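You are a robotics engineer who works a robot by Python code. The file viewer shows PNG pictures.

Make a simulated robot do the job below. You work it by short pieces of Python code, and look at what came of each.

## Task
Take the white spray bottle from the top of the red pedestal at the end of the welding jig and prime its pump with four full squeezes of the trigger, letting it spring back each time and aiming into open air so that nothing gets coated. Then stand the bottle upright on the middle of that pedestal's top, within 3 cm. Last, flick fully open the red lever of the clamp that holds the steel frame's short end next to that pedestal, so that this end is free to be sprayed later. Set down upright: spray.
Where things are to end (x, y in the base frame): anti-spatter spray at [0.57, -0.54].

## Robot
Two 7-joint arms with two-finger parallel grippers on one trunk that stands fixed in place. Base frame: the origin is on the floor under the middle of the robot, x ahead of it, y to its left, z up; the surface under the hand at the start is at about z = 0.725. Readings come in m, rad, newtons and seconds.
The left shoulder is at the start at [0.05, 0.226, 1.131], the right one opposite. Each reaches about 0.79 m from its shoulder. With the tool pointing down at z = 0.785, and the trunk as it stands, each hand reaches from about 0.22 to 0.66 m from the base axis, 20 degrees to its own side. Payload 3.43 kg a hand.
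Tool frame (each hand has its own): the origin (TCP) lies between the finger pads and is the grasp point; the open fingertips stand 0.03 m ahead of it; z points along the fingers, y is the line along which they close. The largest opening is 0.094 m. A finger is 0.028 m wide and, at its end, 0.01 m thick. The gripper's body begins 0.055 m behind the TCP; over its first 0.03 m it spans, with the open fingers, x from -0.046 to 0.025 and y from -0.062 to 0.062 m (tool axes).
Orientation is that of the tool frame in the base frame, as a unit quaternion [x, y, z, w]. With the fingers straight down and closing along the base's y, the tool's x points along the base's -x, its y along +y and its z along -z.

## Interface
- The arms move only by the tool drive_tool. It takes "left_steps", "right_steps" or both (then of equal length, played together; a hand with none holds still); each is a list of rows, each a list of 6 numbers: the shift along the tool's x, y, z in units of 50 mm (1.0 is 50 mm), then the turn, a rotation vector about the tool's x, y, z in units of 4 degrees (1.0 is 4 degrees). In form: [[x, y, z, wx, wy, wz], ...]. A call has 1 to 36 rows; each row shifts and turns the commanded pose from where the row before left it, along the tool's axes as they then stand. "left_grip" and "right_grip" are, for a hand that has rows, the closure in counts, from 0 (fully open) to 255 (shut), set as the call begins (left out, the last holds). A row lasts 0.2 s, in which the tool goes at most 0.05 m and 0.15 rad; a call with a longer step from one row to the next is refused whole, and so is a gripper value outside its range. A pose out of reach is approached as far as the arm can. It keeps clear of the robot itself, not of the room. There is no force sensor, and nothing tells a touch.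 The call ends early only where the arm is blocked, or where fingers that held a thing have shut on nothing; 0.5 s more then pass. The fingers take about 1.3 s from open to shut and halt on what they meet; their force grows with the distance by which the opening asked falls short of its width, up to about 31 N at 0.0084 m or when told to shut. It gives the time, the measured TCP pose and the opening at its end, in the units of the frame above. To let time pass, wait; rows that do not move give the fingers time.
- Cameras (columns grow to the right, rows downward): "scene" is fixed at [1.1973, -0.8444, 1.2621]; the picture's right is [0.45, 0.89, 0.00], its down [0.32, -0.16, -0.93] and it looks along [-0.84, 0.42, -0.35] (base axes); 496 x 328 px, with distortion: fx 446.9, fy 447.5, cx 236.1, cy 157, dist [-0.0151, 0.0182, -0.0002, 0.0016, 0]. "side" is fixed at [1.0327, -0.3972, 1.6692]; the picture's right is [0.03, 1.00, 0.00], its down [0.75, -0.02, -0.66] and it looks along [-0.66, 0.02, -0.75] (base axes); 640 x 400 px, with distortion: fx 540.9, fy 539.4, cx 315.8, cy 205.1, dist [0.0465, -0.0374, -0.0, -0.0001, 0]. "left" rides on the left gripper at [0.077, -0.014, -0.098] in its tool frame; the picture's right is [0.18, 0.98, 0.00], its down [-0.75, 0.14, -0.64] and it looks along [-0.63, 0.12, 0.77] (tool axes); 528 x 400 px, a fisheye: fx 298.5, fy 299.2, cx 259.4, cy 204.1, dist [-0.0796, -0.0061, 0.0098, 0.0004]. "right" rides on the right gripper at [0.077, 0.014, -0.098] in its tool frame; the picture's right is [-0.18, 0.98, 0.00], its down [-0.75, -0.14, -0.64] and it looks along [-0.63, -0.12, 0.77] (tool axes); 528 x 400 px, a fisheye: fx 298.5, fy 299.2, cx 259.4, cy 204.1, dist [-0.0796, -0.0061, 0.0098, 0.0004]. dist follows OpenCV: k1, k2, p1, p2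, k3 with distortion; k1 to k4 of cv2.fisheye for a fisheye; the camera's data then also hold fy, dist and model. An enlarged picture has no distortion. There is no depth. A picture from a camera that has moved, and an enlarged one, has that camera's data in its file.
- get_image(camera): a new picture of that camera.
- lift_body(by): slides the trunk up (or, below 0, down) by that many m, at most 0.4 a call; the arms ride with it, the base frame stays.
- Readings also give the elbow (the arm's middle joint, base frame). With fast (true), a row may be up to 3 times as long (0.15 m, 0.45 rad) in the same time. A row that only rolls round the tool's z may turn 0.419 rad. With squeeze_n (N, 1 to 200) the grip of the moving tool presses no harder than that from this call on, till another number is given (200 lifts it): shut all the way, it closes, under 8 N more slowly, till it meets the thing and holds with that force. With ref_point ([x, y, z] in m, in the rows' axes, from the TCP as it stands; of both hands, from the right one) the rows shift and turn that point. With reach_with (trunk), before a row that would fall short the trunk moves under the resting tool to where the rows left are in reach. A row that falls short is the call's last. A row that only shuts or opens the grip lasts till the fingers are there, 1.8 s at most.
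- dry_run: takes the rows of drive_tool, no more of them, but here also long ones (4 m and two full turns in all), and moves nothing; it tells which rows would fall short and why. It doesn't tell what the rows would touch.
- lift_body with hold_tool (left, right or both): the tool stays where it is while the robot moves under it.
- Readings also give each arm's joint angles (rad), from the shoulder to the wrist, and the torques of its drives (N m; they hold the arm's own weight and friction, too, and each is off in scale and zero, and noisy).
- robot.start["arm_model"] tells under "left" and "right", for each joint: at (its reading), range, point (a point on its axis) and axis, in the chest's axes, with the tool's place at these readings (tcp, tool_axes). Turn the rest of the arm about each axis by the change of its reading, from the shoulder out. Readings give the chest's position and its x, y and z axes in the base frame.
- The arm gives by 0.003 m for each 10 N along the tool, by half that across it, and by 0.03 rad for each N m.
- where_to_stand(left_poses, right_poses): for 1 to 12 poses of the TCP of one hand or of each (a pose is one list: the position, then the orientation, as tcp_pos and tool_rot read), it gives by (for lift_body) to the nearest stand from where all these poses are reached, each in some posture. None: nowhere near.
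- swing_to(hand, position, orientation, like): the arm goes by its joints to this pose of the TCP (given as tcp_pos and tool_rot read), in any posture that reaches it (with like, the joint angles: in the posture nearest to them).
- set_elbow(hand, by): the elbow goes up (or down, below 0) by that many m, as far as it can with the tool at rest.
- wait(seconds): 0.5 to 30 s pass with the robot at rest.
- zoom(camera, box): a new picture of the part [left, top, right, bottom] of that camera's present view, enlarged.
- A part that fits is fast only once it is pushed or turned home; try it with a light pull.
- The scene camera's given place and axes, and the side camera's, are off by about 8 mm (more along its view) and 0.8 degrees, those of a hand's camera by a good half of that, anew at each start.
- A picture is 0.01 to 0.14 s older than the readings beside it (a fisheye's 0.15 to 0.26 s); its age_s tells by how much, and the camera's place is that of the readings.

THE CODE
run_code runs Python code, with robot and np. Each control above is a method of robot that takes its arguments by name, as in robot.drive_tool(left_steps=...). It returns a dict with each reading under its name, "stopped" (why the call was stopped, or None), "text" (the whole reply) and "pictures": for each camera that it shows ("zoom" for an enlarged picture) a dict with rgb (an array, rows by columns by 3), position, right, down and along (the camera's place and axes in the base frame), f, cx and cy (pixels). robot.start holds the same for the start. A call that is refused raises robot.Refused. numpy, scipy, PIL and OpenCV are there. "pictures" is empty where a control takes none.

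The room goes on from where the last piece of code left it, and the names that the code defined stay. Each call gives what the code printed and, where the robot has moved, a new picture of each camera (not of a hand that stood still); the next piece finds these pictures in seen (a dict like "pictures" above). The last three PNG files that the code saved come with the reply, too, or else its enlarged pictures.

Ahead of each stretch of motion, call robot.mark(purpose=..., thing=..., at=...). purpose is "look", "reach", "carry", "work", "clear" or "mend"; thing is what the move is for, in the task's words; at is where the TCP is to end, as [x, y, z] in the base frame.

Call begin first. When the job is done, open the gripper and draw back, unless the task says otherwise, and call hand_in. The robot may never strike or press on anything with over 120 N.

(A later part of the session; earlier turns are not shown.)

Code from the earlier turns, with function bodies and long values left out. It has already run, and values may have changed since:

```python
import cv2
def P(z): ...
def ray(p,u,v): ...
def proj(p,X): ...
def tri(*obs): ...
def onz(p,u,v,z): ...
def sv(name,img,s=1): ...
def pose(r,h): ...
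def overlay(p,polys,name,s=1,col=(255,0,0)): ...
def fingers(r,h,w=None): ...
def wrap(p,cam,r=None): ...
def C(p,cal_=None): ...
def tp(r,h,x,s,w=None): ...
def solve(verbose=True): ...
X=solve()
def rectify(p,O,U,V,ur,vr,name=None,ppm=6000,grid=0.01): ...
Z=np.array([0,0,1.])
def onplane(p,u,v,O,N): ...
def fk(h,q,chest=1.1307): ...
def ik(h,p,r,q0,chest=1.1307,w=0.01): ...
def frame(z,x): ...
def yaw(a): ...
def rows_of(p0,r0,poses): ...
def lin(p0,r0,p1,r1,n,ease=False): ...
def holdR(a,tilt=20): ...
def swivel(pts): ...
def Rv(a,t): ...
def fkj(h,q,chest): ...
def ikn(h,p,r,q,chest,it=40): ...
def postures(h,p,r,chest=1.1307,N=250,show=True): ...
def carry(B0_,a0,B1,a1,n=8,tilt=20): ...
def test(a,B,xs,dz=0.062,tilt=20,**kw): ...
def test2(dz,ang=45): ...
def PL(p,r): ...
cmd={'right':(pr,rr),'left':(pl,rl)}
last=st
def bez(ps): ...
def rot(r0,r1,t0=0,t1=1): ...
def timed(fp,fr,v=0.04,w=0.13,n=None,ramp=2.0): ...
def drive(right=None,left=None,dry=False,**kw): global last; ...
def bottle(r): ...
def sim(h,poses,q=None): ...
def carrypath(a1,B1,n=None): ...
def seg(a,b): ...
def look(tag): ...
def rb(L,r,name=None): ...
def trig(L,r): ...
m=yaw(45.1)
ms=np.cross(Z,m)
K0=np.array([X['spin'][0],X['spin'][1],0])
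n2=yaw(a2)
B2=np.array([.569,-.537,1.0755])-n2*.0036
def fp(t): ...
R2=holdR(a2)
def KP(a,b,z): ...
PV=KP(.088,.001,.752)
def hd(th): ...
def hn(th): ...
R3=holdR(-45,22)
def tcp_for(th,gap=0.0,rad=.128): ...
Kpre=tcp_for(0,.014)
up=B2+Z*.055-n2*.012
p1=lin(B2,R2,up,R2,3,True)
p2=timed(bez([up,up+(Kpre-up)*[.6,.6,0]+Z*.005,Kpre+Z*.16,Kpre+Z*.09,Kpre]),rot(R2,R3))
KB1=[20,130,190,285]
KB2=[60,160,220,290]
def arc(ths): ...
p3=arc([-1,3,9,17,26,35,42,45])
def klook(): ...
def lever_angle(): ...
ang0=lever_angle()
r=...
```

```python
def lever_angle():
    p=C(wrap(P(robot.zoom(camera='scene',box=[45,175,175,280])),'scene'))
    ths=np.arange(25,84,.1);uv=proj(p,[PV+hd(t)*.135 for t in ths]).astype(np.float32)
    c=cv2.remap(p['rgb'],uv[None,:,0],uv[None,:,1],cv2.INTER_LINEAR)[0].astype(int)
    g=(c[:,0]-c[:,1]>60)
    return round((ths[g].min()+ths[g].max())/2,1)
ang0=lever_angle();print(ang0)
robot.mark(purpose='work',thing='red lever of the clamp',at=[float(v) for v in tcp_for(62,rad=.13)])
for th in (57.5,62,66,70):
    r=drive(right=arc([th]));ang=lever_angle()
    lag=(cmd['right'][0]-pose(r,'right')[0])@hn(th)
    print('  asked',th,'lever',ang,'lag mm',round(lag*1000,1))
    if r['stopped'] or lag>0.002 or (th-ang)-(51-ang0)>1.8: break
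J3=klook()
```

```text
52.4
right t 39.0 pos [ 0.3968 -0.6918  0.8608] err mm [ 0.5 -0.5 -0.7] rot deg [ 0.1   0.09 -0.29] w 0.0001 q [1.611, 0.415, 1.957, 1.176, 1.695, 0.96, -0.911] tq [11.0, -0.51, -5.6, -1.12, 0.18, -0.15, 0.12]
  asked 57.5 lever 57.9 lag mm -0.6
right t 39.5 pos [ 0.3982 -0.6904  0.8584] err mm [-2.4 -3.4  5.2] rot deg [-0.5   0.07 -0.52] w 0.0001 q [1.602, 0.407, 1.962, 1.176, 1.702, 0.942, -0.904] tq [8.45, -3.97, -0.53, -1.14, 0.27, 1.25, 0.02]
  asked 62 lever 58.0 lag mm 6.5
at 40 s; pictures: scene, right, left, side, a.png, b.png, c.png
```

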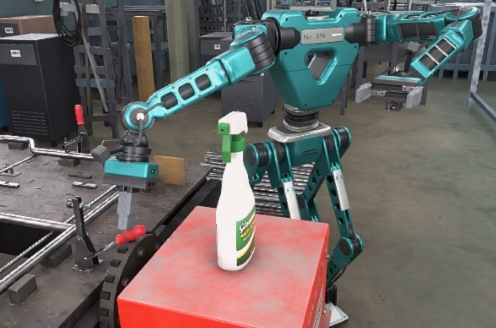

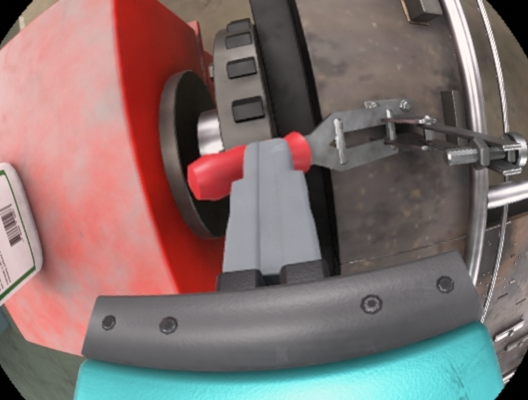

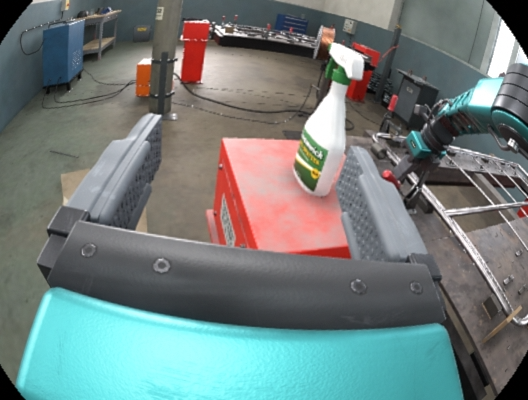

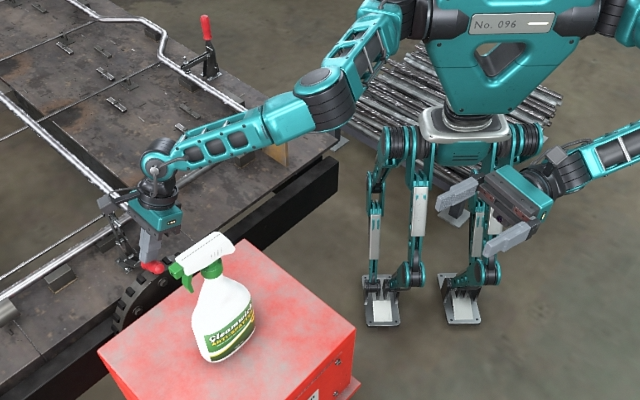

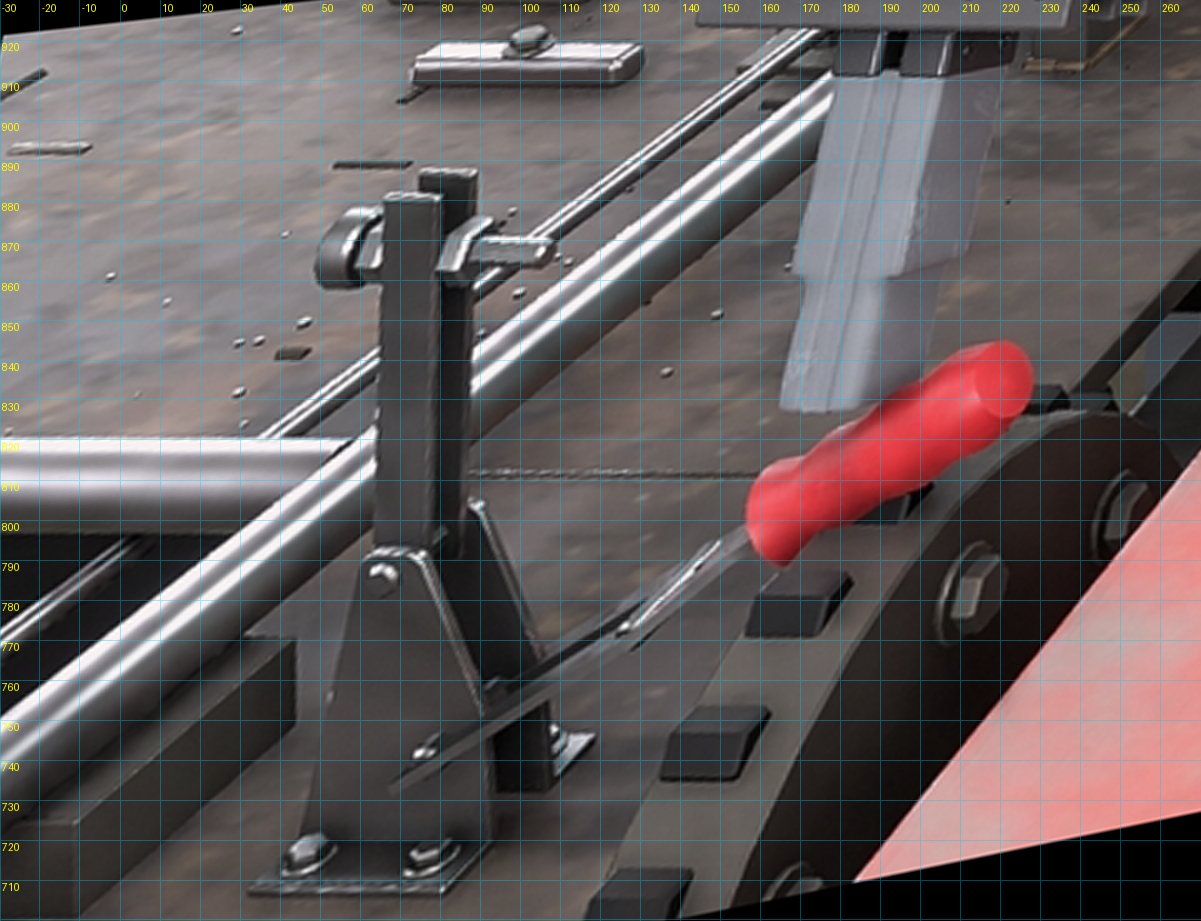

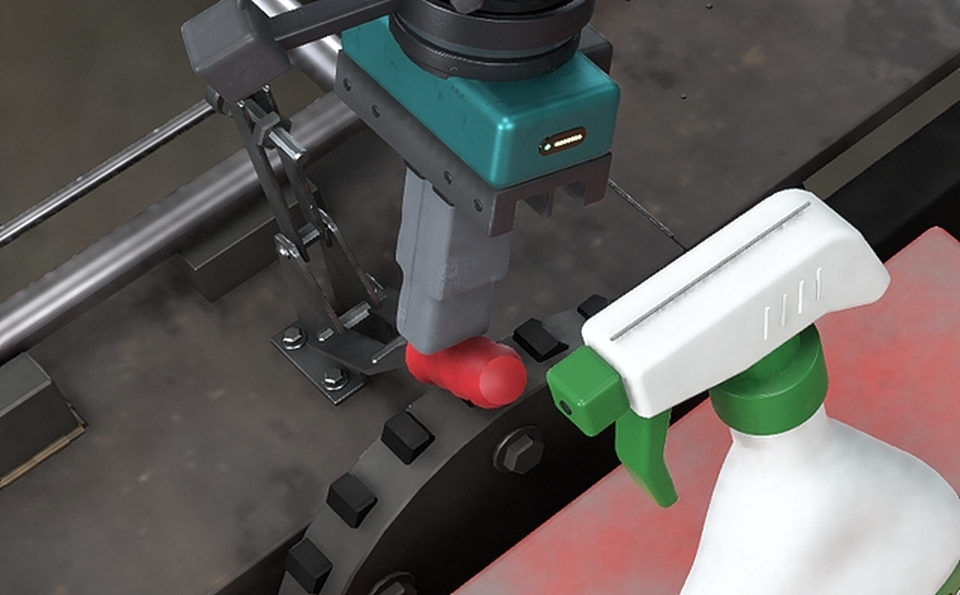

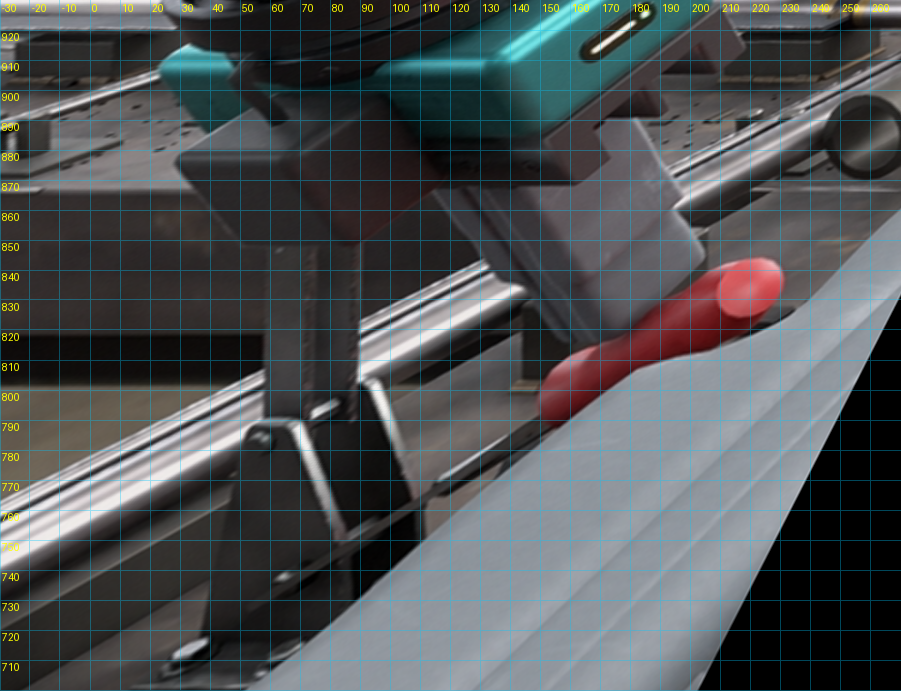

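```python
p0=cmd['right'][0];end=p0+Z*.17-m*.03+ms*.07
path=timed(bez([p0,p0-hn(58)*.05,p0+Z*.11-m*.03+ms*.03,end]),rot(R3,R3),ramp=1.2)
d=drive(right=path,dry=True);print(d)
robot.mark(purpose='clear',thing='red lever of the clamp',at=[float(v) for v in end])
r=drive(right=path,right_grip=0)
print('lever',lever_angle())
f1=robot.zoom(camera='scene',box=[45,175,175,280])
f2=robot.zoom(camera='side',box=[150,215,290,375]);f3=robot.zoom(camera='scene',box=[160,100,310,285])
Oc=np.array([.570,-.536,0])
pol=[[Oc+Z*.8086,Oc+Z*1.08],[Oc+n2*.0406+Z*1.0815,Oc-n2*.026+Z*1.078],[X['B'],X['C']],[X['A'],X['B']+X['C']-X['A']]]
sv('a.png',P(f1)['rgb'],1.5);overlay(C(wrap(P(f2),'side')),pol,'b.png',1.5,(0,0,255));overlay(C(wrap(P(f3),'scene')),pol,'c.png',1.5,(0,0,255))
```

```text
every row is in reach
right t 41.2 pos [ 0.3286 -0.6594  1.0235] err mm [-1.2 -0.6  0.3] rot deg [ 0.02  0.03 -0.03] w 0.094 q [1.974, 0.25, 1.655, 1.566, 1.511, 1.197, -1.072] tq [9.43, -3.2, -6.06, -1.95, 0.19, -0.08, 0.11]
lever 57.8
at 41 s; pictures: scene, right, left, side, a.png, b.png, c.png
```

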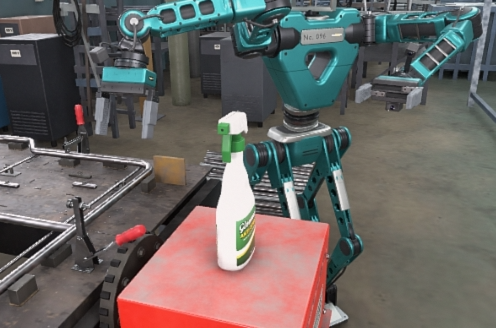

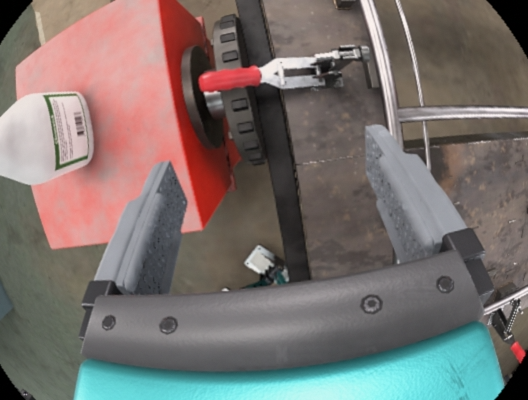

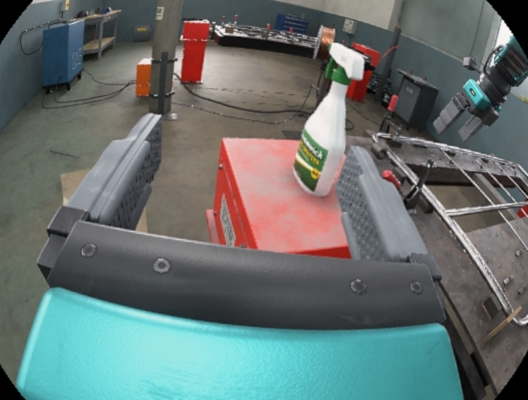

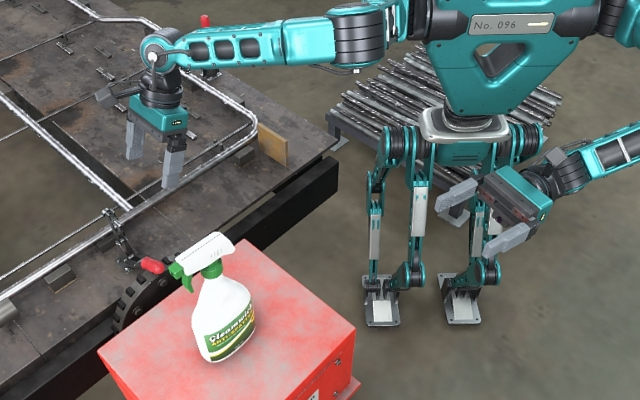

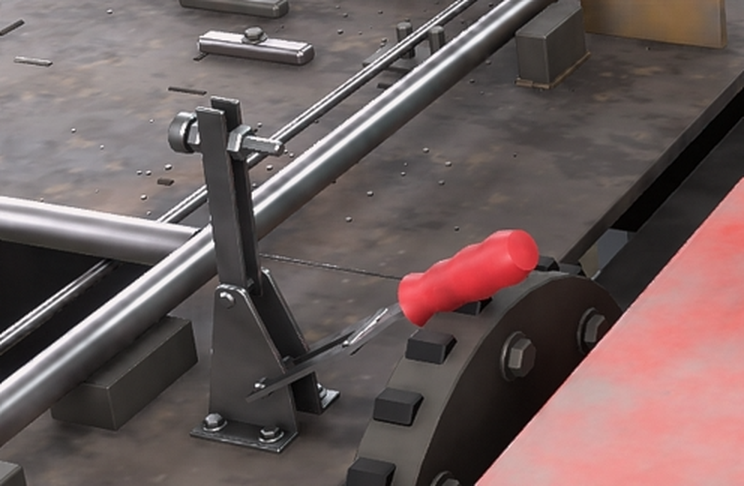

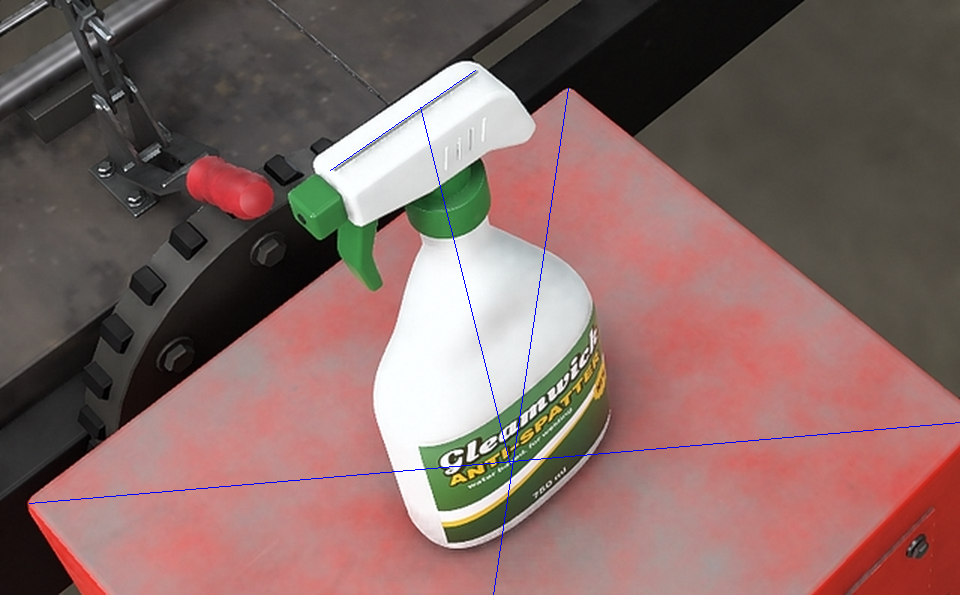

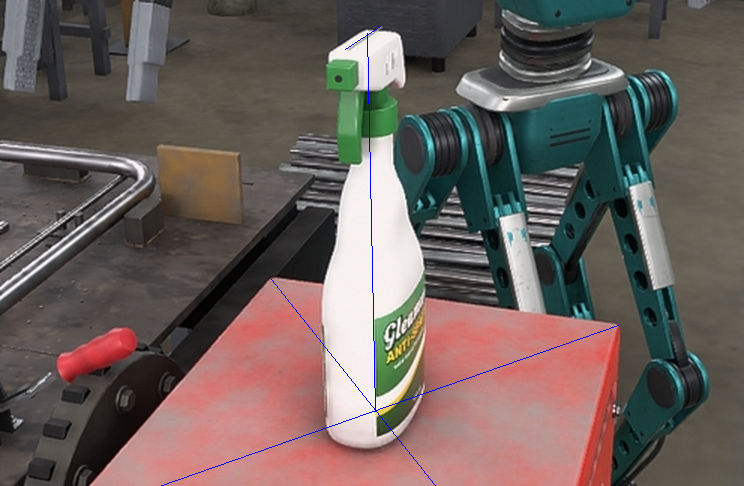

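Request:
hand_in()

```text
Handed in.
```

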